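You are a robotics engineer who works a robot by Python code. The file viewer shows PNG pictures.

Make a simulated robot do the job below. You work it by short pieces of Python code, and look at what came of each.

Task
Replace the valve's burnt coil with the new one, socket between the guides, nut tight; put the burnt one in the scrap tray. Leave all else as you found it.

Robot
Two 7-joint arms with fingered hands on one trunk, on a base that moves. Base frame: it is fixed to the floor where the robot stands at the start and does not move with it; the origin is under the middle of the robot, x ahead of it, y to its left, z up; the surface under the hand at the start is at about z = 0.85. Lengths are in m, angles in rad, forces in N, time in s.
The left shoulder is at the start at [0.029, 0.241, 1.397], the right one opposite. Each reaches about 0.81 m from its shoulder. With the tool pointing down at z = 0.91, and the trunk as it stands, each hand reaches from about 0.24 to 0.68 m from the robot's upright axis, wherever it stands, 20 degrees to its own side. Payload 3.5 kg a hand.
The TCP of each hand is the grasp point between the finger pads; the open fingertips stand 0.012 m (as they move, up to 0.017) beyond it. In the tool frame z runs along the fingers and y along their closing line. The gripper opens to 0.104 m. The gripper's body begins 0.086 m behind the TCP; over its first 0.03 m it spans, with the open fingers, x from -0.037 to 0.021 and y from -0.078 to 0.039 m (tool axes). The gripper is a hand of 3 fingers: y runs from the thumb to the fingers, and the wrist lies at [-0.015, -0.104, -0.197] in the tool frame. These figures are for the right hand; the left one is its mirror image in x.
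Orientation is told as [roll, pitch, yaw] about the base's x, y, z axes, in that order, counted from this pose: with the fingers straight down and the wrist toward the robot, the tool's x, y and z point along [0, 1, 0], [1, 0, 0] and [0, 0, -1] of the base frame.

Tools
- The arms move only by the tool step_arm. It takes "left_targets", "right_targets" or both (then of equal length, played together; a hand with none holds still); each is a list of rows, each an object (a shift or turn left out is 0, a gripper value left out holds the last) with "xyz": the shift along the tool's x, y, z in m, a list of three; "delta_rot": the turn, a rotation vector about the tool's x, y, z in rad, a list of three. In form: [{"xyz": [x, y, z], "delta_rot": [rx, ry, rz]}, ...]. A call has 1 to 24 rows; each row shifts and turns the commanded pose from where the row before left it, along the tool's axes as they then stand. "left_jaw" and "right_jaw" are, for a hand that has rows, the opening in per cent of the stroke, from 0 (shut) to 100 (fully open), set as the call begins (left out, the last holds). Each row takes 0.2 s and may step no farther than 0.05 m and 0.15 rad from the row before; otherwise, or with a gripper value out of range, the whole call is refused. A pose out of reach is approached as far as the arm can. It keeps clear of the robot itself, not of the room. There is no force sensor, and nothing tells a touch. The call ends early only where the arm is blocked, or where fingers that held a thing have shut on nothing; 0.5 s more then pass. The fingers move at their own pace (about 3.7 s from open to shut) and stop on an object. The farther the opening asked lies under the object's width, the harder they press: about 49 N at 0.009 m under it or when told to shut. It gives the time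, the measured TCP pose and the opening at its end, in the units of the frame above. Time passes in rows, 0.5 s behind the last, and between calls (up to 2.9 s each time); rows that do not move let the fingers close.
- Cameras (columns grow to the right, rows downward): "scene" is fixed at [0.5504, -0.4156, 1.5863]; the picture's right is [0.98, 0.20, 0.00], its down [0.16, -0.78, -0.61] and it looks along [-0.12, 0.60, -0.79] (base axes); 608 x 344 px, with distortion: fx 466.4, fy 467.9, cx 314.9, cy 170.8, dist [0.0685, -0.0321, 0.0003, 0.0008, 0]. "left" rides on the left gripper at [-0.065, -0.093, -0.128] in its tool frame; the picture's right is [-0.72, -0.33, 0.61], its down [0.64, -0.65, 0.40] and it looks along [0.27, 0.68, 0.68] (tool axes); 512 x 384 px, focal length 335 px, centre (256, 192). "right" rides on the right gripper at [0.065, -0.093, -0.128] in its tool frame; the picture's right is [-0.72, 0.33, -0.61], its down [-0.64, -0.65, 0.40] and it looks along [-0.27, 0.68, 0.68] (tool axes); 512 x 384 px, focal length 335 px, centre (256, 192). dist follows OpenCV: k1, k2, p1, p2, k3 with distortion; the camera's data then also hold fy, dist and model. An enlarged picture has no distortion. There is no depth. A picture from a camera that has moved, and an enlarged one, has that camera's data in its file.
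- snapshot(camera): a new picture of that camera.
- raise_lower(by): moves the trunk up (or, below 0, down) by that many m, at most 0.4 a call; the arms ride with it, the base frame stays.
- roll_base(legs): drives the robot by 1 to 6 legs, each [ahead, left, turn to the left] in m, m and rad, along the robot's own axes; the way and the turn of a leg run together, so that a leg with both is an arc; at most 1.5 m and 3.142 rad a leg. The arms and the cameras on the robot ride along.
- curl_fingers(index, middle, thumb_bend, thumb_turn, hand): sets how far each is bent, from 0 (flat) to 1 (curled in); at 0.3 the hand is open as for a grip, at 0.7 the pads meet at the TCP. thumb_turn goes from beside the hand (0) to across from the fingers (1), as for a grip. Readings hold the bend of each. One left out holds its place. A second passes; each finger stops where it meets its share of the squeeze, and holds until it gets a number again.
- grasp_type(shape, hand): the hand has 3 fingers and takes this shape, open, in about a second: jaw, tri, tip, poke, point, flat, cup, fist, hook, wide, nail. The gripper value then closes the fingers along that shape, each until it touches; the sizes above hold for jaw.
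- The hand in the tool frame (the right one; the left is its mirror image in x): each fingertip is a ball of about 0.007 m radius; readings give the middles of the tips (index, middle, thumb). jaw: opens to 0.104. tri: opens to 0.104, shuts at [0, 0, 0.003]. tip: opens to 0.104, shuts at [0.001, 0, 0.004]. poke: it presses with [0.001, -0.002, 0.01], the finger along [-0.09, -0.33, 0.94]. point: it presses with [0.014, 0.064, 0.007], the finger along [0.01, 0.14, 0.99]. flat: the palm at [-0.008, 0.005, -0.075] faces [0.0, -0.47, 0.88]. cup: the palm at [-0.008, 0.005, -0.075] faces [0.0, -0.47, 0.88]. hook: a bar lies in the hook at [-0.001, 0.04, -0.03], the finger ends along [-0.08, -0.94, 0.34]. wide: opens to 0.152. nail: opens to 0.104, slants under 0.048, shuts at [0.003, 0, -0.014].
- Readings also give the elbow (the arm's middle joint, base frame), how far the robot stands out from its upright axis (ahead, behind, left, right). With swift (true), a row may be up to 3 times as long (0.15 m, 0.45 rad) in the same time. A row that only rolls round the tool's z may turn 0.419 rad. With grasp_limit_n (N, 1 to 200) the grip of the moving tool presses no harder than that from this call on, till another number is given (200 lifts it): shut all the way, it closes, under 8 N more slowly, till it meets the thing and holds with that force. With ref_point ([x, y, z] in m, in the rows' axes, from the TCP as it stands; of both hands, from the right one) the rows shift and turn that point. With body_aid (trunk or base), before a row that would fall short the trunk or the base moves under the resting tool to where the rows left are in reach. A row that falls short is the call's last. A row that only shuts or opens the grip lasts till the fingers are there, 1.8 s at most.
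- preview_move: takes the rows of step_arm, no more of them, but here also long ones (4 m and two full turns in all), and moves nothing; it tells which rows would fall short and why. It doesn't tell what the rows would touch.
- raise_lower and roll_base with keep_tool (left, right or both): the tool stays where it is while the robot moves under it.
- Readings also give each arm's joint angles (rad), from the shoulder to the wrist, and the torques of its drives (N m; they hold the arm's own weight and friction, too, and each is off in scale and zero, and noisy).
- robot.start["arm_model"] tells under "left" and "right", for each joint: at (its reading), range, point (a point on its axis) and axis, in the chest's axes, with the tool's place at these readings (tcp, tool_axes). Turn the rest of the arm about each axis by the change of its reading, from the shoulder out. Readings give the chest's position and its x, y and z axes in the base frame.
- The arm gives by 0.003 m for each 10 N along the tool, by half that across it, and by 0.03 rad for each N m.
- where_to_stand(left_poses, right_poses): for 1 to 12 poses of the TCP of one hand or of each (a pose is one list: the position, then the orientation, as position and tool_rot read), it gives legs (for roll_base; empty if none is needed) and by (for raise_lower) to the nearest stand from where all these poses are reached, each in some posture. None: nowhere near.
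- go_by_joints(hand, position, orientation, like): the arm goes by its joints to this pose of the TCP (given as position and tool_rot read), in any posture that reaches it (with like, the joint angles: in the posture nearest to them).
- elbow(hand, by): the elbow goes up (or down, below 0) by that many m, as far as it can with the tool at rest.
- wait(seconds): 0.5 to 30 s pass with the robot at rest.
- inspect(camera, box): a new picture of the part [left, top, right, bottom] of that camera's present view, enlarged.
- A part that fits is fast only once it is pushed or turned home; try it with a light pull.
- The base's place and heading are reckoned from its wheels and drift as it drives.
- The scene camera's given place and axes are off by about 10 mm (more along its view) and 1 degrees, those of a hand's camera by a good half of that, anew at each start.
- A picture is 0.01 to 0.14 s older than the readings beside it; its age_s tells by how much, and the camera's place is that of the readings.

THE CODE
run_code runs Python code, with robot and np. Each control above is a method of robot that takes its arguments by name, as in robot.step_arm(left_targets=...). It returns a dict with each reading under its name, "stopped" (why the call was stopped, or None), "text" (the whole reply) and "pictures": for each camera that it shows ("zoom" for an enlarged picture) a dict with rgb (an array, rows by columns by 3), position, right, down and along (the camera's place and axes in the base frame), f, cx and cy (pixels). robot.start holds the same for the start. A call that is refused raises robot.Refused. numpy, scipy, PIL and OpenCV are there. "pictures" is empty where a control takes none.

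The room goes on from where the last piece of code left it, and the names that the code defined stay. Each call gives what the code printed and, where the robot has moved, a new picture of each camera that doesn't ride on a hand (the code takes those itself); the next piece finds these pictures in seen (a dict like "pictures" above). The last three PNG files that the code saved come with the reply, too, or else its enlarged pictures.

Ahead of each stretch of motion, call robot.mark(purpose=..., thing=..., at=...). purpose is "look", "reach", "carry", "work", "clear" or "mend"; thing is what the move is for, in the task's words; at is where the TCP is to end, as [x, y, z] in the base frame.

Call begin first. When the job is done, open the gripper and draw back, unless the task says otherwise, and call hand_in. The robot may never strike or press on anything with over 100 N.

Request:
begin()

```text
The code runs in /workdir/runs/start0.
clock: 0.0
left_position: [0.3932, 0.1164, 1.1341]
left_tool_rot: [0.0, 0.001, 0.0]
left_opening: 0.1038
left_shape: jaw
left_bend: [0.3, 0.3, 0.3, 0.97]
left_fingertips: [[-0.0061, 0.0583, 0.002], [0.0118, 0.0596, 0.0037], [0.0001, -0.059, 0.0018]]
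left_joint angles: [0.361, 0.098, -0.506, 2.302, -0.073, -1.984, 0.482]
left_joint torques: [7.36, -1.78, 1.62, 4.71, -0.18, 0.57, 0.1]
left_elbow: [0.1523, 0.2538, 1.1197]
right_position: [0.4412, -0.221, 1.0779]
right_tool_rot: [-0.001, 0.0, -0.002]
right_opening: 0.1036
right_shape: jaw
right_bend: [0.3, 0.3, 0.3, 0.97]
right_fingertips: [[0.0057, 0.058, 0.0027], [-0.0116, 0.0591, 0.0043], [0.0005, -0.0596, 0.0021]]
right_joint angles: [0.232, 0.234, -0.168, 2.135, 0.138, -1.658, 0.265]
right_joint torques: [7.98, 1.79, 1.47, 4.28, -0.2, 0.64, 0.06]
right_elbow: [0.1135, -0.3082, 1.1167]
trunk travel left (down, up): [-0.492, 0.262]
robot x, y, heading: [-0.0014, 0.0012, 0.001]
stands out: [0.517, 0.24, 0.324, 0.364]
chest position: [0.0084, 0.001, 1.3965]
chest axes: [[0.9997, 0.0, -0.0249], [0.0, 1.0, 0.0], [0.0249, 0.0, 0.9997]]
at 0 s; pictures: scene
```

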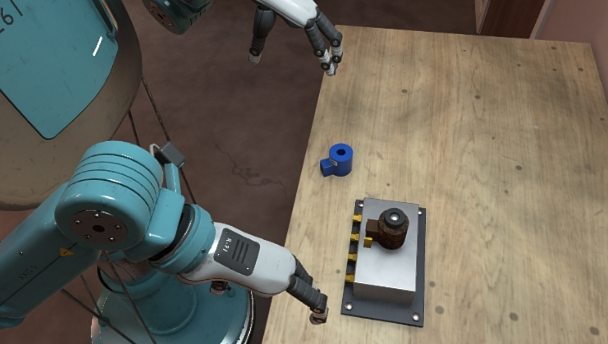

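```python
from PIL import Image
import json
print({k:(v if k not in('pictures',) else list(v.keys())) for k,v in robot.start.items()})
p=robot.start['pictures']['scene']
print({k:v for k,v in p.items() if k!='rgb'})
z=robot.inspect(camera='scene',box=[320,180,450,335])
Image.fromarray(z['pictures']['zoom']['rgb']).save('z1.png')
print(z['text'])
for c in ('left','right'):
    s=robot.snapshot(camera=c)
    Image.fromarray(s['pictures'][c]['rgb']).save(c+'.png')
```

```text
{'stopped': None, 'text': 'clock: 0.0\nleft_position: [0.3932, 0.1164, 1.1341]\nleft_tool_rot: [0.0, 0.001, 0.0]\nleft_opening: 0.1038\nleft_shape: jaw\nleft_bend: [0.3, 0.3, 0.3, 0.97]\nleft_fingertips: [[-0.0061, 0.0583, 0.002], [0.0118, 0.0596, 0.0037], [0.0001, -0.059, 0.0018]]\nleft_joint angles: [0.361, 0.098, -0.506, 2.302, -0.073, -1.984, 0.482]\nleft_joint torques: [7.36, -1.78, 1.62, 4.71, -0.18, 0.57, 0.1]\nleft_elbow: [0.1523, 0.2538, 1.1197]\nright_position: [0.4412, -0.221, 1.0779]\nright_tool_rot: [-0.001, 0.0, -0.002]\nright_opening: 0.1036\nright_shape: jaw\nright_bend: [0.3, 0.3, 0.3, 0.97]\nright_fingertips: [[0.0057, 0.058, 0.0027], [-0.0116, 0.0591, 0.0043], [0.0005, -0.0596, 0.0021]]\nright_joint angles: [0.232, 0.234, -0.168, 2.135, 0.138, -1.658, 0.265]\nright_joint torques: [7.98, 1.79, 1.47, 4.28, -0.2, 0.64, 0.06]\nright_elbow: [0.1135, -0.3082, 1.1167]\ntrunk travel left (down, up): [-0.492, 0.262]\nrobot x, y, heading: [-0.0014, 0.0012, 0.001]\nstands out: [0.517, 0.24, 0.324, 0.364]\nchest position: [0.0084, 0.001, 1.3965]\nchest axes: [[0.9997, 0.0, -0.0249], [0.0, 1.0, 0.0], [0.0249, 0.0, 0.9997]]', 'clock': 0.0, 'left_position': [0.3932, 0.1164, 1.1341], 'left_tool_rot': [0.0, 0.001, 0.0], 'left_opening': 0.1038, 'left_shape': 'jaw', 'left_bend': [0.3, 0.3, 0.3, 0.97],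 'left_fingertips': [[-0.0061, 0.0583, 0.002], [0.0118, 0.0596, 0.0037], [0.0001, -0.059, 0.0018]], 'left_joint angles': [0.361, 0.098, -0.506, 2.302, -0.073, -1.984, 0.482], 'left_joint torques': [7.36, -1.78, 1.62, 4.71, -0.18, 0.57, 0.1], 'left_elbow': [0.1523, 0.2538, 1.1197], 'right_position': [0.4412, -0.221, 1.0779], 'right_tool_rot': [-0.001, 0.0, -0.002], 'right_opening': 0.1036, 'right_shape': 'jaw', 'right_bend': [0.3, 0.3, 0.3, 0.97], 'right_fingertips': [[0.0057, 0.058, 0.0027], [-0.0116, 0.0591, 0.0043], [0.0005, -0.0596, 0.0021]], 'right_joint angles': [0.232, 0.234, -0.168, 2.135, 0.138, -1.658, 0.265], 'right_joint torques': [7.98, 1.79, 1.47, 4.28, -0.2, 0.64, 0.06], 'right_elbow': [0.1135, -0.3082, 1.1167], 'trunk travel left (down, up)': [-0.492, 0.262], 'robot x, y, heading': [-0.0014, 0.0012, 0.001], 'stands out': [0.517, 0.24, 0.324, 0.364], 'chest position': [0.0084, 0.001, 1.3965], 'chest axes': [[0.9997, 0.0, -0.0249], [0.0, 1.0, 0.0], [0.0249, 0.0, 0.9997]], 'pictures': ['scene', 'right', 'left'], 'arm_model': {'left': {'at': [0.36181, 0.09739, -0.50562, 2.30226, -0.07261, -1.98479, 0.48101], 'range': [[-1.15192, 2.96706], [-0.40143, 2.56563], [-2.56563, 2.56563], [0.03491, 2.51327], [-2.86234, 2.86234], [-2.00713, 2.00713], [-3.00197, 3.00197]], 'point': [[0.02, 0.1735, 0.0], [0.02, 0.2405, 0.0], [0.0519, 0.2493, -0.0842], [0.1502, 0.256, -0.2731], [0.2082, 0.2111, -0.2149], [0.2813, 0.1309, -0.0598], [0.3154, 0.1309, -0.1029]], 'axis': [[0.0, -1.0, 0.0], [0.9353, 0.0, 0.354], [-0.3523, -0.0972, 0.9308], [-0.4229, -0.8707, -0.251], [-0.386, 0.4237, -0.8194], [-0.3624, -0.8865, -0.2877], [-0.6213, -0.0003, 0.7835]], 'slides': [False, False, False, False, False, False, False], 'tcp': [0.3905, 0.1158, -0.2544], 'tool_axes': [[-0.0002, 1.0, 0.0002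], [0.9997, 0.0002, 0.0247], [0.0247, 0.0002, -0.9997]]}, 'right': {'at': [0.2323, 0.2344, -0.16685, 2.13401, 0.13788, -1.65754, 0.26442], 'range': [[-1.15192, 2.96706], [-0.40143, 2.56563], [-2.56563, 2.56563], [0.03491, 2.51327], [-2.86234, 2.86234], [-2.00713, 2.00713], [-3.00197, 3.00197]], 'point': [[0.02, -0.1735, 0.0], [0.02, -0.2405, 0.0], [0.0403, -0.2615, -0.0856], [0.1154, -0.3059, -0.28], [0.198, -0.2859, -0.2408], [0.3303, -0.2365, -0.1148], [0.3645, -0.2365, -0.1579]], 'axis': [[0.0, -1.0, 0.0], [-0.9731, 0.0, -0.2302], [0.2239, -0.2322, -0.9465], [0.109, -0.9591, 0.2611], [0.6993, 0.2607, 0.6656], [0.2051, -0.9652, 0.1625], [0.6216, 0.0002, -0.7834]], 'slides': [False, False, False, False, False, False, False], 'tcp': [0.4397, -0.2214, -0.3094], 'tool_axes': [[-0.0004, 1.0, 0.0], [0.9997, 0.0004, 0.025], [0.025, 0.0, -0.9997]]}}}
{'position': array([ 0.5504, -0.4156,  1.5863]), 'right': array([0.9804, 0.1969, 0.    ]), 'down': array([ 0.1562, -0.7777, -0.6089]), 'along': array([-0.1199,  0.597 , -0.7933]), 'f': 466.4, 'cx': 314.9, 'cy': 170.8, 'fy': 467.9, 'dist': array([ 0.0685, -0.0321,  0.0003,  0.0008,  0.    ]), 'model': 'radial', 'age_s': 0.073}
2.26 times; it has an f, cx and cy of its own
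at 0 s; pictures: z1.png, left.png, right.png
```

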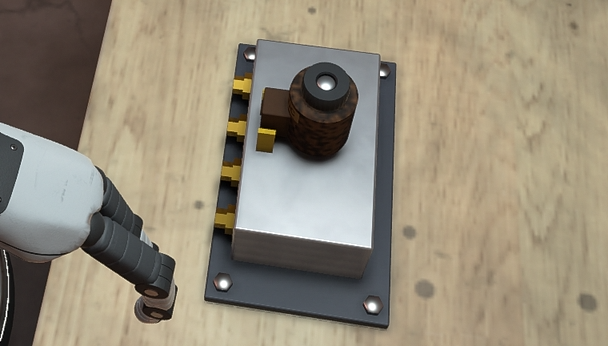

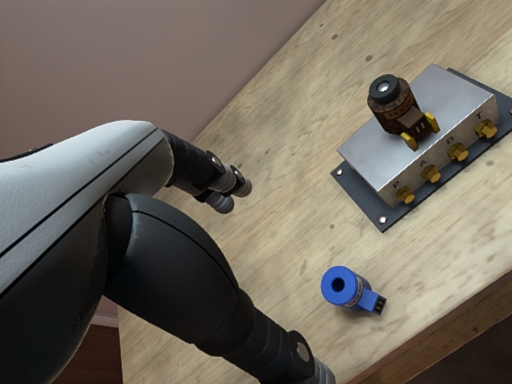

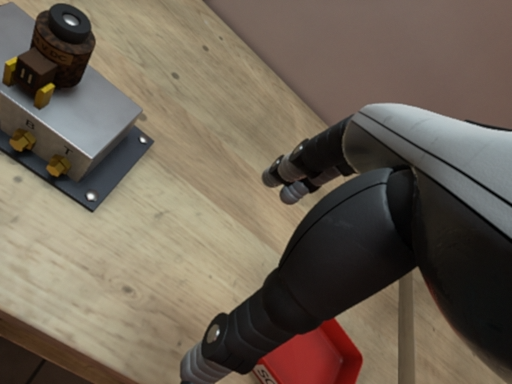

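```python
Z={}
def zoom(cam,box,name,scale=None):
    z=robot.inspect(camera=cam,box=box)
    p=z['pictures']['zoom']; Z[name]=p
    im=Image.fromarray(p['rgb'])
    if scale: im=im.resize((int(im.width*scale),int(im.height*scale)),Image.LANCZOS)
    im.save(name+'.png')
    print(name,p['rgb'].shape,{k:(np.round(v,4) if not isinstance(v,str) else v) for k,v in p.items() if k!='rgb'})
    return p
zoom('scene',[350,197,430,257],'s_valve',2)
zoom('left',[352,62,462,162],'l_valve',2)
zoom('right',[0,0,130,115],'r_valve',2)
```

```text
s_valve (346, 608, 3) {'position': array([ 0.5504, -0.4156,  1.5863]), 'right': array([0.9804, 0.1969, 0.    ]), 'down': array([ 0.1562, -0.7777, -0.6089]), 'along': array([-0.1199,  0.597 , -0.7933]), 'f': np.float64(2701.5), 'cx': np.float64(-129.1), 'cy': np.float64(-150.7), 'age_s': np.float64(0.073)}
l_valve (384, 512, 3) {'position': array([0.2998, 0.0509, 1.2612]), 'right': array([-0.325 , -0.7198, -0.6134]), 'down': array([-0.6541,  0.6396, -0.4039]), 'along': array([ 0.6831,  0.27  , -0.6787]), 'f': np.float64(1285.1), 'cx': np.float64(-323.8), 'cy': np.float64(499.2), 'age_s': np.float64(0.025)}
r_valve (384, 512, 3) {'position': array([ 0.3485, -0.1565,  1.2055]), 'right': array([ 0.3268, -0.7184,  0.6141]), 'down': array([-0.6522, -0.6417, -0.4037]), 'along': array([ 0.684 , -0.2686, -0.6782]), 'f': np.float64(1117.5), 'cx': np.float64(854.8), 'cy': np.float64(641.1), 'age_s': np.float64(0.023)}
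at 0 s; pictures: s_valve.png, l_valve.png, r_valve.png
```

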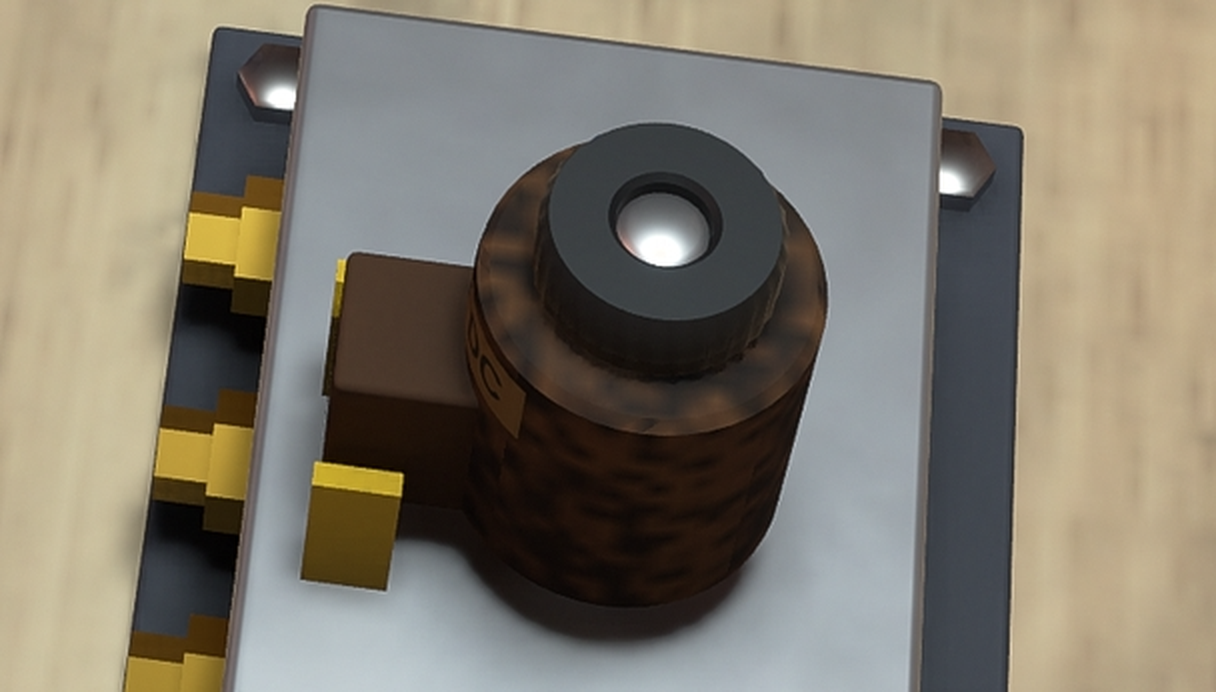

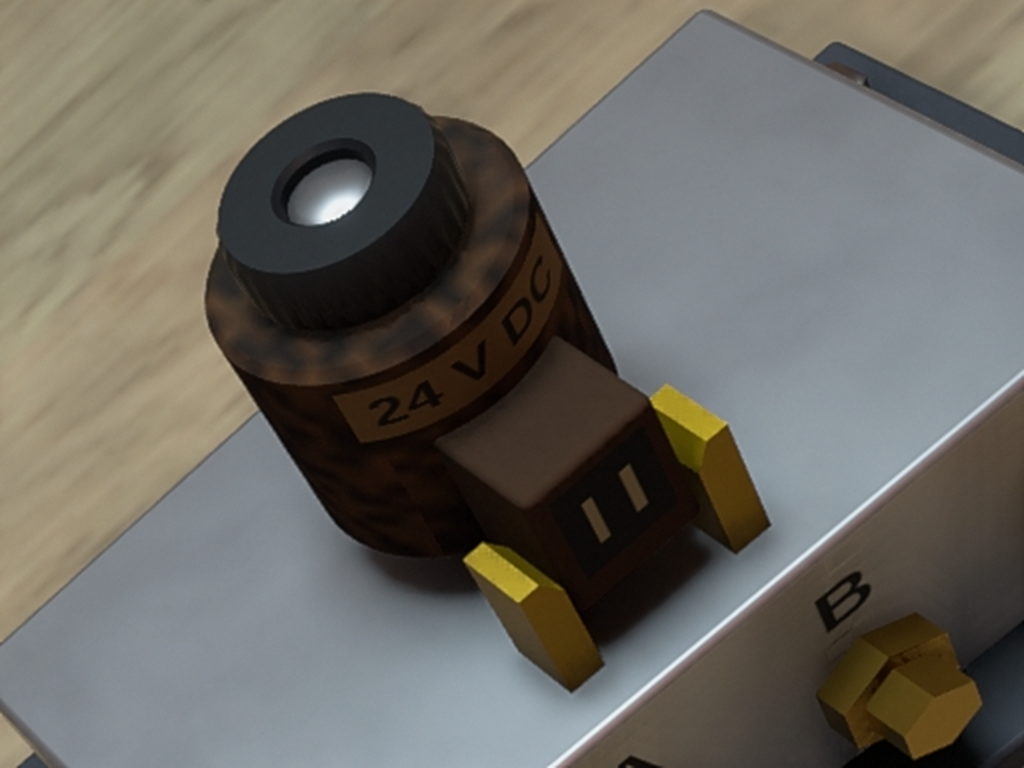

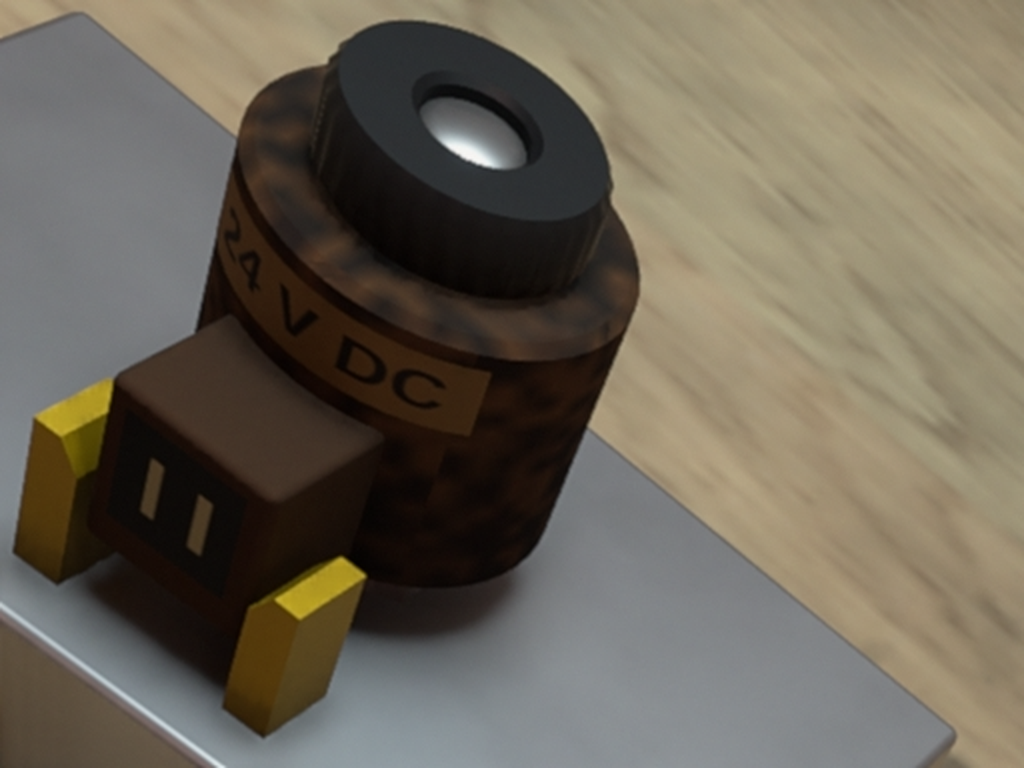

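```python
zoom('scene',[300,132,380,188],'s_new',2)
zoom('left',[310,255,400,325],'l_new',2)
zoom('right',[230,280,430,384],'r_tray',2)
```

```text
s_new (346, 608, 3) {'position': array([ 0.5504, -0.4156,  1.5863]), 'right': array([0.9804, 0.1969, 0.    ]), 'down': array([ 0.1562, -0.7777, -0.6089]), 'along': array([-0.1199,  0.597 , -0.7933]), 'f': np.float64(2887.4), 'cx': np.float64(148.8), 'cy': np.float64(239.3), 'age_s': np.float64(0.073)}
l_new (384, 512, 3) {'position': array([0.2998, 0.0509, 1.2612]), 'right': array([-0.325 , -0.7198, -0.6134]), 'down': array([-0.6541,  0.6396, -0.4039]), 'along': array([ 0.6831,  0.27  , -0.6787]), 'f': np.float64(1835.9), 'cx': np.float64(-287.1), 'cy': np.float64(-345.6), 'age_s': np.float64(0.025)}
r_tray (384, 512, 3) {'position': array([ 0.3485, -0.1565,  1.2055]), 'right': array([ 0.3268, -0.7184,  0.6141]), 'down': array([-0.6522, -0.6417, -0.4037]), 'along': array([ 0.684 , -0.2686, -0.6782]), 'f': np.float64(856.8), 'cx': np.float64(66.6), 'cy': np.float64(-107.5), 'age_s': np.float64(0.023)}
at 0 s; pictures: s_new.png, l_new.png, r_tray.png
```

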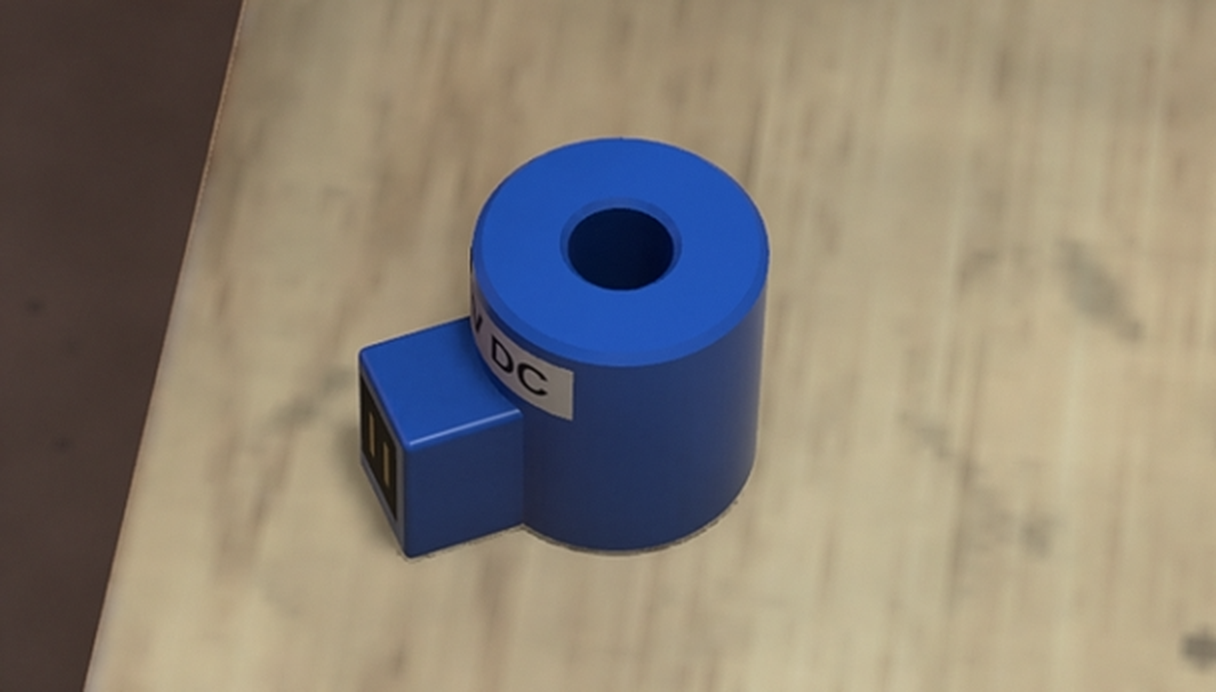

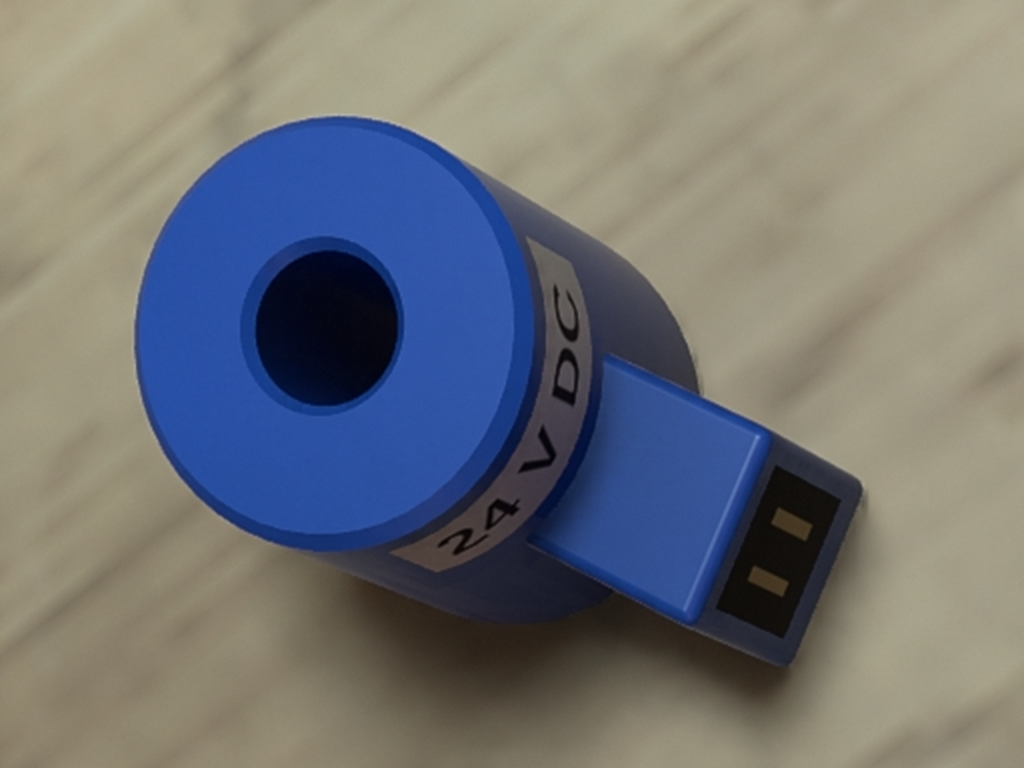

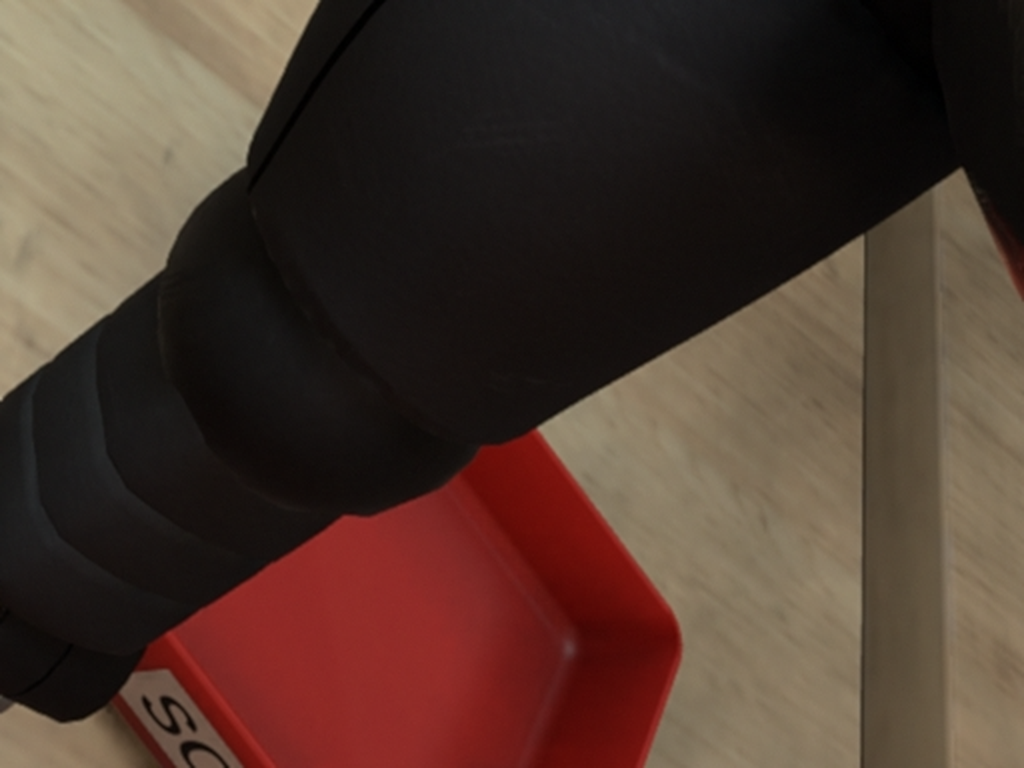

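```python
import cv2
from scipy.spatial.transform import Rotation as Rot
from scipy.optimize import least_squares
def ray(p,u,v,s=1):
    u=(u+0.5)/s-0.5; v=(v+0.5)/s-0.5
    if 'dist' in p:
        K=np.array([[p['f'],0,p['cx']],[0,p['fy'],p['cy']],[0,0,1]])
        x,y=cv2.undistortPoints(np.array([[[u,v]]],float),K,np.array(p['dist']))[0,0]
    else:
        x=(u-p['cx'])/p['f']; y=(v-p['cy'])/p['f']
    d=np.array(p['right'])*x+np.array(p['down'])*y+np.array(p['along'])
    return np.array(p['position']),d/np.linalg.norm(d)
def tri(rs):
    A=np.zeros((3,3));b=np.zeros(3)
    for o,d in rs:
        M=np.eye(3)-np.outer(d,d);A+=M;b+=M@o
    X=np.linalg.solve(A,b)
    return X,[float(np.round(np.linalg.norm(np.cross(X-o,d)),4)) for o,d in rs]
def onz(r,z):
    o,d=r; return o+d*(z-o[2])/d[2]
def proj(p,X,s=1):
    X=np.atleast_2d(X)-np.array(p['position'])
    x=X@np.array(p['right']);y=X@np.array(p['down']);z=X@np.array(p['along'])
    x=x/z;y=y/z
    if 'dist' in p:
        k1,k2,p1,p2,k3=p['dist'];r2=x*x+y*y;f=1+k1*r2+k2*r2**2+k3*r2**3
        x,y=x*f+2*p1*x*y+p2*(r2+2*x*x),y*f+p1*(r2+2*y*y)+2*p2*x*y
    uv=np.stack([x*p['f']+p['cx'],y*p.get('fy',p['f'])+p['cy']],1)
    return (uv+0.5)*s-0.5
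np.set_printoptions(precision=4,suppress=True,linewidth=160)
pts={
 'nut':[('s_valve',666,221),('l_valve',325,182),('r_valve',477,120)],
 'guideR_top_front_out':[('s_valve',312,485),('l_valve',728,424),('r_valve',299,619)],
 'guideR_top_back_out':[('s_valve',401,497),('l_valve',667,385),('r_valve',365,575)],
 'guideR_bot_front_out':[('s_valve',301,579),('l_valve',771,526),('r_valve',264,737)],
 'guideL_top_front_out':[('l_valve',520,602),('r_valve',35,417),('s_valve',337,259)],
 'guideL_bot_front_out':[('l_valve',572,692),('r_valve',13,552)],
 'sock_top_R':[('s_valve',334,390),('l_valve',652,399),('r_valve',274,503)],
 'sock_top_L':[('s_valve',348,253),('l_valve',522,509),('r_valve',114,379)],
 'new_top':[('s_new',621,245),('l_new',322,326)],
 'new_sock_top_R':[('s_new',407,447),('l_new',772,433)],
 'new_sock_top_L':[('s_new',361,351),('l_new',692,623)],
 'new_sock_bot_R':[('s_new',408,558),('l_new',864,484)],
}
for k,v in pts.items():
    print(k,*tri([ray(Z[n],u,w,2) for n,u,w in v]))
    if len(v)==3: print('     hands only',*tri([ray(Z[n],u,w,2) for n,u,w in v if n[0]!='s']))
zoom('scene',[330,190,440,335],'s_all',2)
zoom('left',[322,55,512,240],'l_all',2)
zoom('right',[0,60,200,220],'r_all',2)
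```

```text
nut [ 0.5915 -0.0222  0.9722] [0.007, 0.0068, 0.0011]
     hands only [ 0.5858 -0.0252  0.9742] [0.003, 0.003]
guideR_top_front_out [ 0.5502 -0.0419  0.9211] [0.0078, 0.007, 0.0016]
     hands only [ 0.5456 -0.0449  0.9227] [0.003, 0.003]
guideR_top_back_out [ 0.5627 -0.0414  0.9211] [0.0077, 0.007, 0.0016]
     hands only [ 0.558  -0.0444  0.9227] [0.003, 0.003]
guideR_bot_front_out [ 0.5506 -0.0416  0.893 ] [0.0082, 0.007, 0.0019]
     hands only [ 0.5462 -0.0447  0.8943] [0.003, 0.003]
guideL_top_front_out [ 0.5489 -0.0048  0.9209] [0.007, 0.0013, 0.0078]
     hands only [ 0.544  -0.0082  0.9228] [0.0029, 0.0029]
guideL_bot_front_out [ 0.5443 -0.008   0.895 ] [0.0027, 0.0027]
sock_top_R [ 0.5513 -0.0346  0.9357] [0.0074, 0.0069, 0.0012]
     hands only [ 0.5464 -0.0375  0.9377] [0.003, 0.003]
sock_top_L [ 0.5507 -0.0123  0.9355] [0.0073, 0.0066, 0.0014]
     hands only [ 0.5462 -0.0155  0.9369] [0.0028, 0.0028]
new_top [0.4798 0.1683 0.8752] [0.0077, 0.0077]
new_sock_top_R [0.4503 0.1362 0.8562] [0.0084, 0.0084]
new_sock_top_L [0.4392 0.1553 0.8545] [0.0084, 0.0084]
new_sock_bot_R [0.4507 0.1365 0.8265] [0.0085, 0.0085]
s_all (346, 608, 3) {'position': array([ 0.5504, -0.4156,  1.5863]), 'right': array([0.9804, 0.1969, 0.    ]), 'down': array([ 0.1562, -0.7777, -0.6089]), 'along': array([-0.1199,  0.597 , -0.7933]), 'f': np.float64(1125.0), 'cx': np.float64(135.8), 'cy': np.float64(-46.0), 'age_s': np.float64(0.073)}
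l_all (384, 512, 3) {'position': array([0.2998, 0.0509, 1.2612]), 'right': array([-0.325 , -0.7198, -0.6134]), 'down': array([-0.6541,  0.6396, -0.4039]), 'along': array([ 0.6831,  0.27  , -0.6787]), 'f': np.float64(694.7), 'cx': np.float64(-19.4), 'cy': np.float64(284.4), 'age_s': np.float64(0.025)}
r_all (384, 512, 3) {'position': array([ 0.3485, -0.1565,  1.2055]), 'right': array([ 0.3268, -0.7184,  0.6141]), 'down': array([-0.6522, -0.6417, -0.4037]), 'along': array([ 0.684 , -0.2686, -0.6782]), 'f': np.float64(803.2), 'cx': np.float64(614.4), 'cy': np.float64(316.8), 'age_s': np.float64(0.023)}
at 0 s; pictures: s_all.png, l_all.png, r_all.png
```

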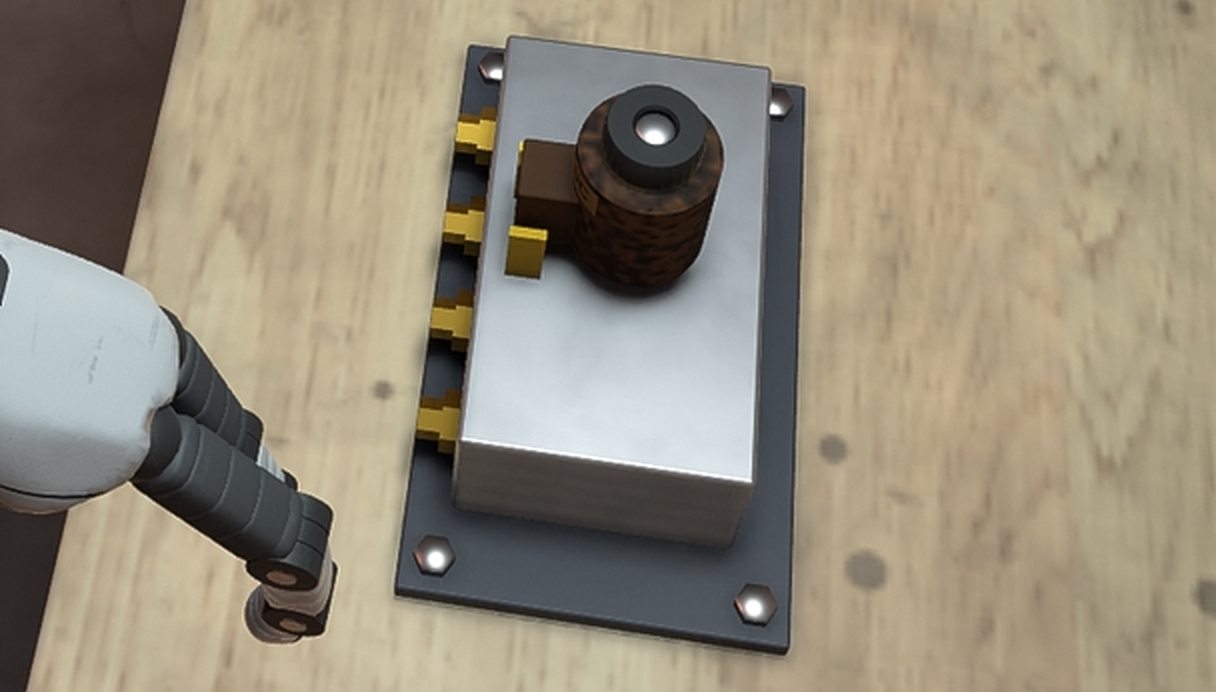

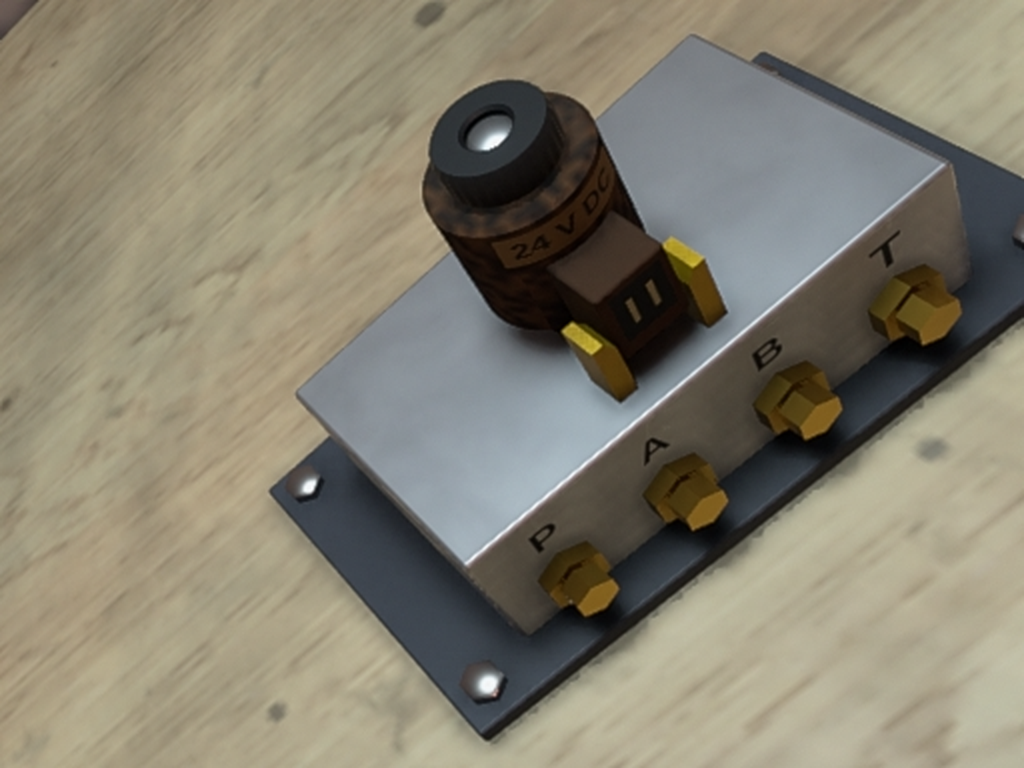

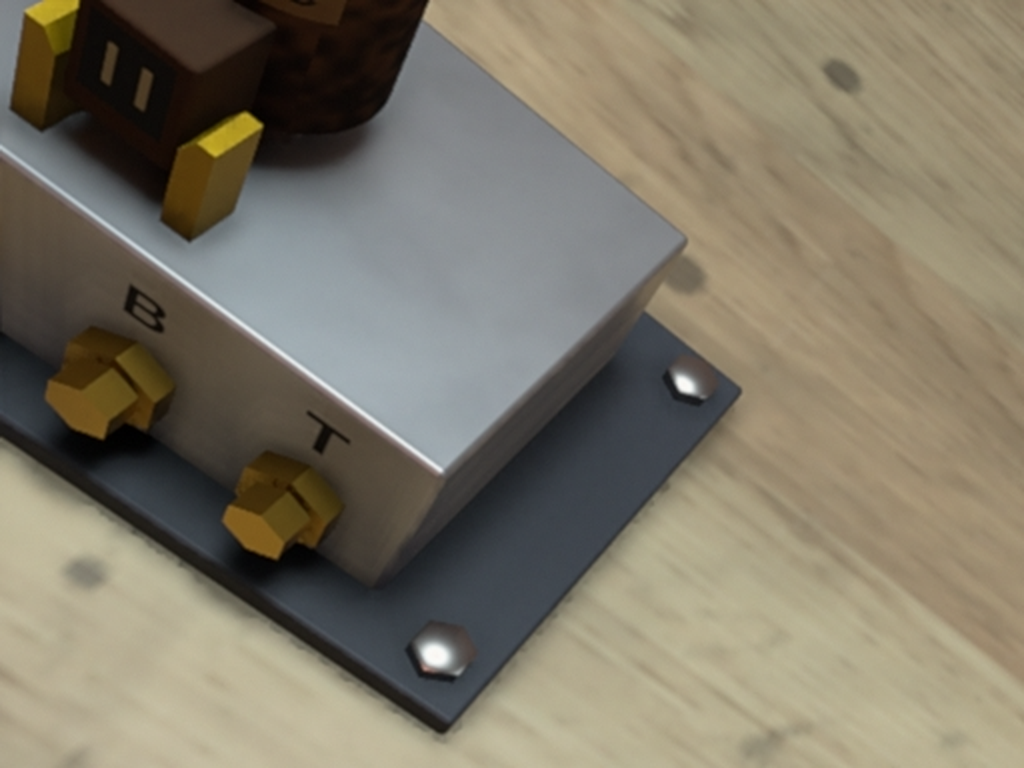

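```python
R0=np.array([[0,1,0],[1,0,0],[0,0,-1.]]).T
def Rm(rpy): return Rot.from_euler('xyz',rpy).as_matrix()@R0
def rpy_of(R): return Rot.from_matrix(R@R0.T).as_euler('xyz')
for hand,c in (('left',-0.45),('right',0.37)):
  for half in (0.8,1.3,1.6,2.0):
    poses=[[0.587,-0.024,0.965,0,0,float(y)] for y in np.linspace(c-half,c+half,7)]
    r=robot.where_to_stand(**{hand+'_poses':poses})
    print(hand,half,r['text'])
S0=robot.start['pictures']
for uv in [(283,300),(303,180),(336,27),(588,42)]:
    print(uv,onz(ray(S0['scene'],*uv),0.835))
for uv in [(255,320),(93,325),(245,343)]:
    print(uv,onz(ray(S0['scene'],*uv),0.2),onz(ray(S0['scene'],*uv),0.3))
for uv in [(680,640),(537,430),(645,767),(160,635),(265,767)]:
    print('tray rim',uv,onz(ray(Z['r_tray'],*uv,2),0.865))
print(onz(ray(Z['r_tray'],570,648,2),0.838))
for uv in [(900,200),(905,767)]:
    print(ray(Z['r_tray'],*uv,2))
zoom('left',[170,140,280,230],'l_tips',2)
zoom('scene',[240,0,360,85],'s_ltips',2)
zoom('scene',[280,270,350,335],'s_rtips',2)
```

```text
left 0.8 legs: [[0.15, -0.075, 0.0]]
by: 0.0
left 1.3 legs: [[0.15, 0.0, 0.0]]
by: -0.2
left 1.6 legs: [[0.15, -0.075, 0.0]]
by: -0.2
left 2.0 legs: [[0.15, -0.15, 0.0]]
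by: -0.2
right 0.8 legs: [[0.15, 0.0, 0.0]]
by: 0.0
right 1.3 legs: [[0.075, 0.0, 0.0]]
by: -0.3
right 1.6 legs: [[0.15, 0.0, 0.0]]
by: -0.2
right 2.0 legs: [[0.15, 0.075, 0.0]]
by: -0.2
(283, 300) [ 0.438  -0.1262  0.835 ]
(303, 180) [0.4181 0.1224 0.835 ]
(336, 27) [0.3975 0.6278 0.835 ]
(588, 42) [1.0266 0.6814 0.835 ]
(255, 320) [0.2755 0.0424 0.2   ] [0.2953 0.0094 0.3   ]
(93, 325) [-0.1883 -0.061   0.2   ] [-0.135  -0.0866  0.3   ]
(245, 343) [ 0.2655 -0.0273  0.2   ] [ 0.2861 -0.0553  0.3   ]
tray rim (680, 640) [ 0.5791 -0.5637  0.865 ]
tray rim (537, 430) [ 0.6046 -0.4938  0.865 ]
tray rim (645, 767) [ 0.5398 -0.5553  0.865 ]
tray rim (160, 635) [ 0.4918 -0.3907  0.865 ]
tray rim (265, 767) [ 0.481  -0.4294  0.865 ]
[ 0.571  -0.5491  0.838 ]
(array([ 0.3485, -0.1565,  1.2055]), array([ 0.5994, -0.6642, -0.4468]))
(array([ 0.3485, -0.1565,  1.2055]), array([ 0.3698, -0.7755, -0.5116]))
l_tips (384, 512, 3) {'position': array([0.2998, 0.0509, 1.2612]), 'right': array([-0.325 , -0.7198, -0.6134]), 'down': array([-0.6541,  0.6396, -0.4039]), 'along': array([ 0.6831,  0.27  , -0.6787]), 'f': np.float64(1427.9), 'cx': np.float64(388.3), 'cy': np.float64(221.9), 'age_s': np.float64(0.025)}
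s_ltips (346, 608, 3) {'position': array([ 0.5504, -0.4156,  1.5863]), 'right': array([0.9804, 0.1969, 0.    ]), 'down': array([ 0.1562, -0.7777, -0.6089]), 'along': array([-0.1199,  0.597 , -0.7933]), 'f': np.float64(1927.8), 'cx': np.float64(365.2), 'cy': np.float64(697.8), 'age_s': np.float64(0.073)}
s_rtips (346, 608, 3) {'position': array([ 0.5504, -0.4156,  1.5863]), 'right': array([0.9804, 0.1969, 0.    ]), 'down': array([ 0.1562, -0.7777, -0.6089]), 'along': array([-0.1199,  0.597 , -0.7933]), 'f': np.float64(2525.1), 'cx': np.float64(303.4), 'cy': np.float64(-533.3), 'age_s': np.float64(0.073)}
at 0 s; pictures: scene, l_tips.png, s_ltips.png, s_rtips.png
```

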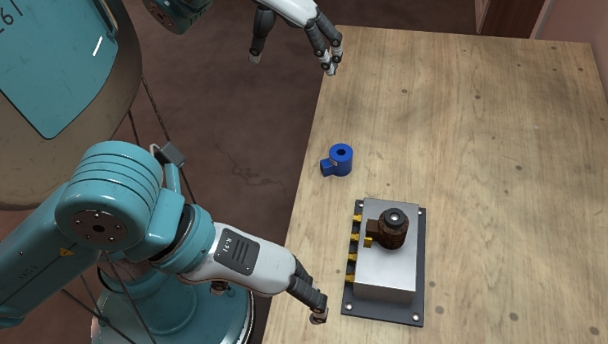

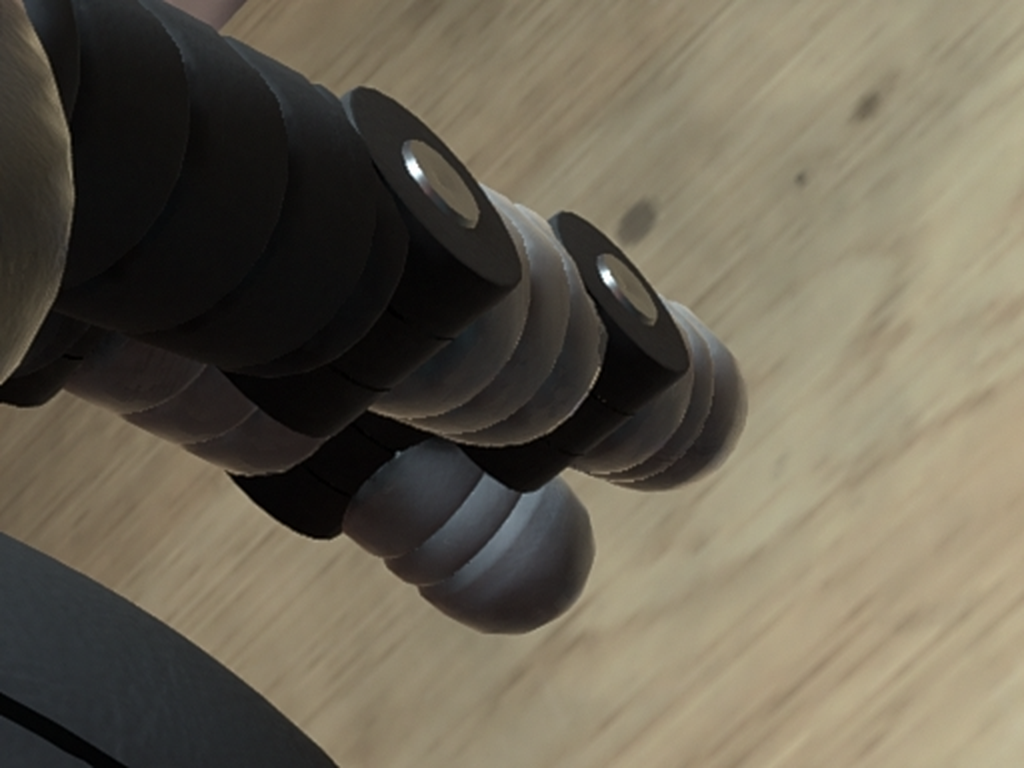

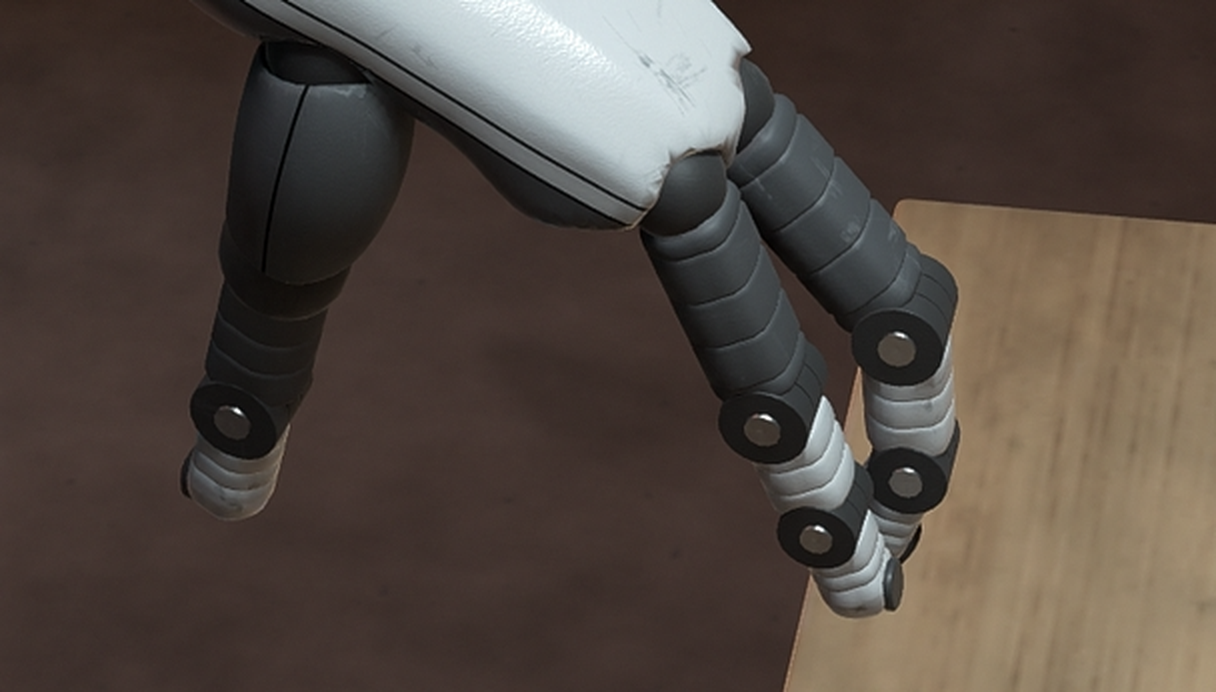

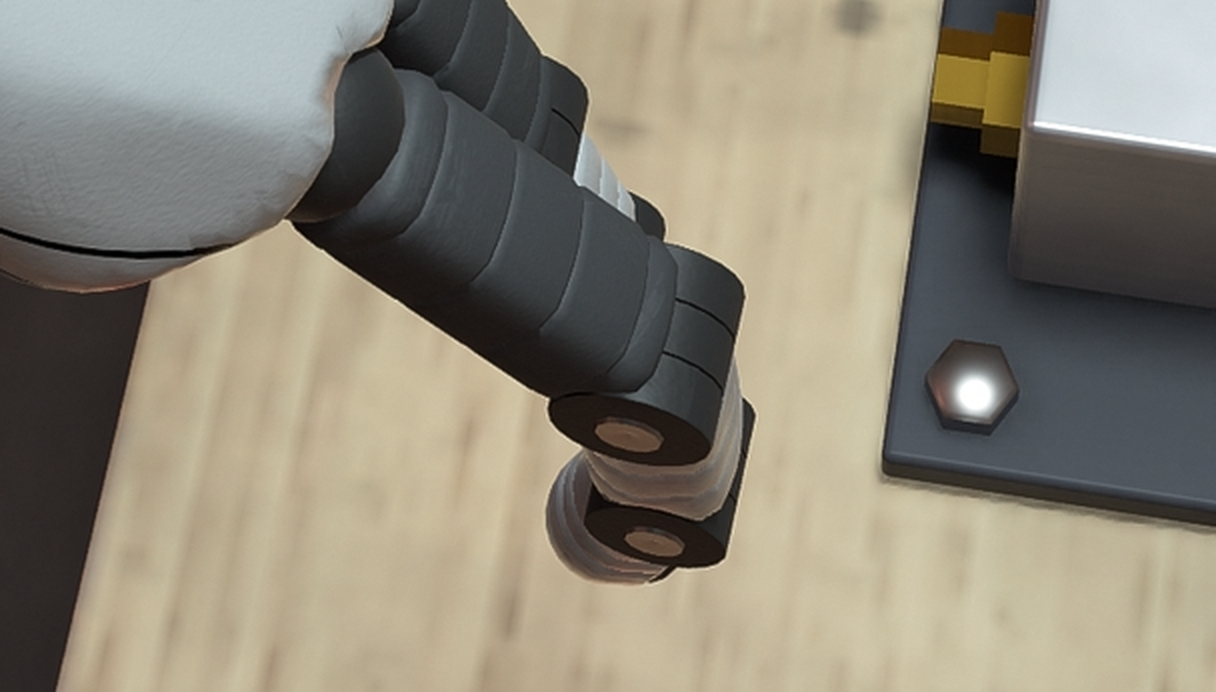

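```python
AM=robot.start['arm_model']
def fk(hand,q,full=False):
    m=AM[hand];R=np.eye(3);t=np.zeros(3);P=[];A=[]
    for i in range(7):
        a=np.array(m['axis'][i]);a/=np.linalg.norm(a);p=np.array(m['point'][i])
        P.append(R@p+t);A.append(R@a)
        Ri=Rot.from_rotvec(a*(q[i]-m['at'][i])).as_matrix()
        t=t+R@(p-Ri@p);R=R@Ri
    x=R@np.array(m['tcp'])+t;Rt=R@np.array(m['tool_axes']).T
    return (x,Rt,P,A) if full else (x,Rt)
def ik(hand,x,Rt,q0,it=60):
    q=np.array(q0,float);rg=np.array(AM[hand]['range']);mid=rg.mean(1);half=(rg[:,1]-rg[:,0])/2
    for k in range(it):
        xx,RR,P,A=fk(hand,q,True)
        e=np.r_[x-xx,0.3*Rot.from_matrix(Rt@RR.T).as_rotvec()]
        J=np.array([np.r_[np.cross(a,xx-p),0.3*a] for p,a in zip(P,A)]).T
        u=(q-mid)/half
        W=np.diag(1/(1+50*np.abs(u)**12))
        Ji=W@J.T@np.linalg.inv(J@W@J.T+1e-5*np.eye(6))
        dq=Ji@e+((np.eye(7)-Ji@J)@(-0.05*u**7) if k<it//2 else 0)
        q=np.clip(q+np.clip(dq,-.2,.2),rg[:,0]+.03,rg[:,1]-.03)
    xx,RR=fk(hand,q)
    return q,np.linalg.norm(np.r_[x-xx,0.3*Rot.from_matrix(Rt@RR.T).as_rotvec()])
CA=np.array(robot.start['chest axes']).T;CP=np.array(robot.start['chest position'])
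def yawrange(hand,X,shift,c):
    out=[]
    for sg in (-1,1):
        q=AM[hand]['at'];last=None
        for y in c+sg*np.arange(0,3,0.1):
            q,e=ik(hand,CA.T@(X-CP-shift),CA.T@Rm([0,0,y]),q,30 if y!=c else 80)
            if e>0.001:break
            last=y
        out.append(None if last is None else round(float(last),1))
    return out
X=np.array([0.587,-0.024,0.965])
for sh in [(0,0,0),(0,0,-.2),(.1,0,0),(.1,0,-.1),(.1,0,-.2),(.14,0,0),(.14,0,-.1),(.14,0,-.2),(.14,-.07,0),(.14,-.07,-.1),(.14,-.07,-.2),(.14,-.14,-.1),(.14,-.14,-.2)]:
    print(sh,yawrange('left',X,np.array(sh),-0.45),yawrange('right',X,np.array(sh),0.4),yawrange('right',np.array([.48,.168,.865]),np.array(sh),0.9))
zoom('right',[245,135,345,215],'r_tips',2)
zoom('right',[160,310,260,384],'r_thumb',2)
zoom('left',[260,310,360,384],'l_thumb',2)
```

```text
(0, 0, 0) [-0.9, 0.3] [-0.6, 1.0] [None, None]
(0, 0, -0.2) [-1.4, 0.8] [-1.0, 1.5] [0.0, 1.6]
(0.1, 0, 0) [-1.9, 1.0] [-1.3, 2.0] [0.2, 1.5]
(0.1, 0, -0.1) [-2.2, 1.3] [-1.0, 2.4] [-0.1, 2.0]
(0.1, 0, -0.2) [-2.4, 1.4] [-1.8, 2.6] [-0.2, 2.3]
(0.14, 0, 0) [-2.2, 1.3] [-1.7, 2.4] [0.1, 1.8]
(0.14, 0, -0.1) [-2.7, 1.5] [-0.9, 3.0] [-0.1, 2.3]
(0.14, 0, -0.2) [-2.9, 1.6] [-2.1, 3.3] [-0.2, 2.5]
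(0.14, -0.07, 0) [-2.6, 1.9] [-1.0, 2.2] [None, None]
(0.14, -0.07, -0.1) [-3.4, 2.0] [-0.7, 2.5] [0.6, 1.7]
(0.14, -0.07, -0.2) [-3.4, 2.1] [-1.3, 2.7] [0.5, 1.9]
(0.14, -0.14, -0.1) [-3.4, 2.0] [-0.6, 2.2] [None, None]
(0.14, -0.14, -0.2) [-3.4, 2.1] [-0.6, 2.3] [None, None]
r_tips (384, 512, 3) {'position': array([ 0.3485, -0.1565,  1.2055]), 'right': array([ 0.3268, -0.7184,  0.6141]), 'down': array([-0.6522, -0.6417, -0.4037]), 'along': array([ 0.684 , -0.2686, -0.6782]), 'f': np.float64(1606.4), 'cx': np.float64(68.8), 'cy': np.float64(273.6), 'age_s': np.float64(0.023)}
r_thumb (384, 512, 3) {'position': array([ 0.3485, -0.1565,  1.2055]), 'right': array([ 0.3268, -0.7184,  0.6141]), 'down': array([-0.6522, -0.6417, -0.4037]), 'along': array([ 0.684 , -0.2686, -0.6782]), 'f': np.float64(1713.5), 'cx': np.float64(491.5), 'cy': np.float64(-599.0), 'age_s': np.float64(0.023)}
l_thumb (384, 512, 3) {'position': array([0.2998, 0.0509, 1.2612]), 'right': array([-0.325 , -0.7198, -0.6134]), 'down': array([-0.6541,  0.6396, -0.4039]), 'along': array([ 0.6831,  0.27  , -0.6787]), 'f': np.float64(1713.5), 'cx': np.float64(-20.5), 'cy': np.float64(-599.0), 'age_s': np.float64(0.025)}
at 0 s; pictures: r_tips.png, r_thumb.png, l_thumb.png
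```

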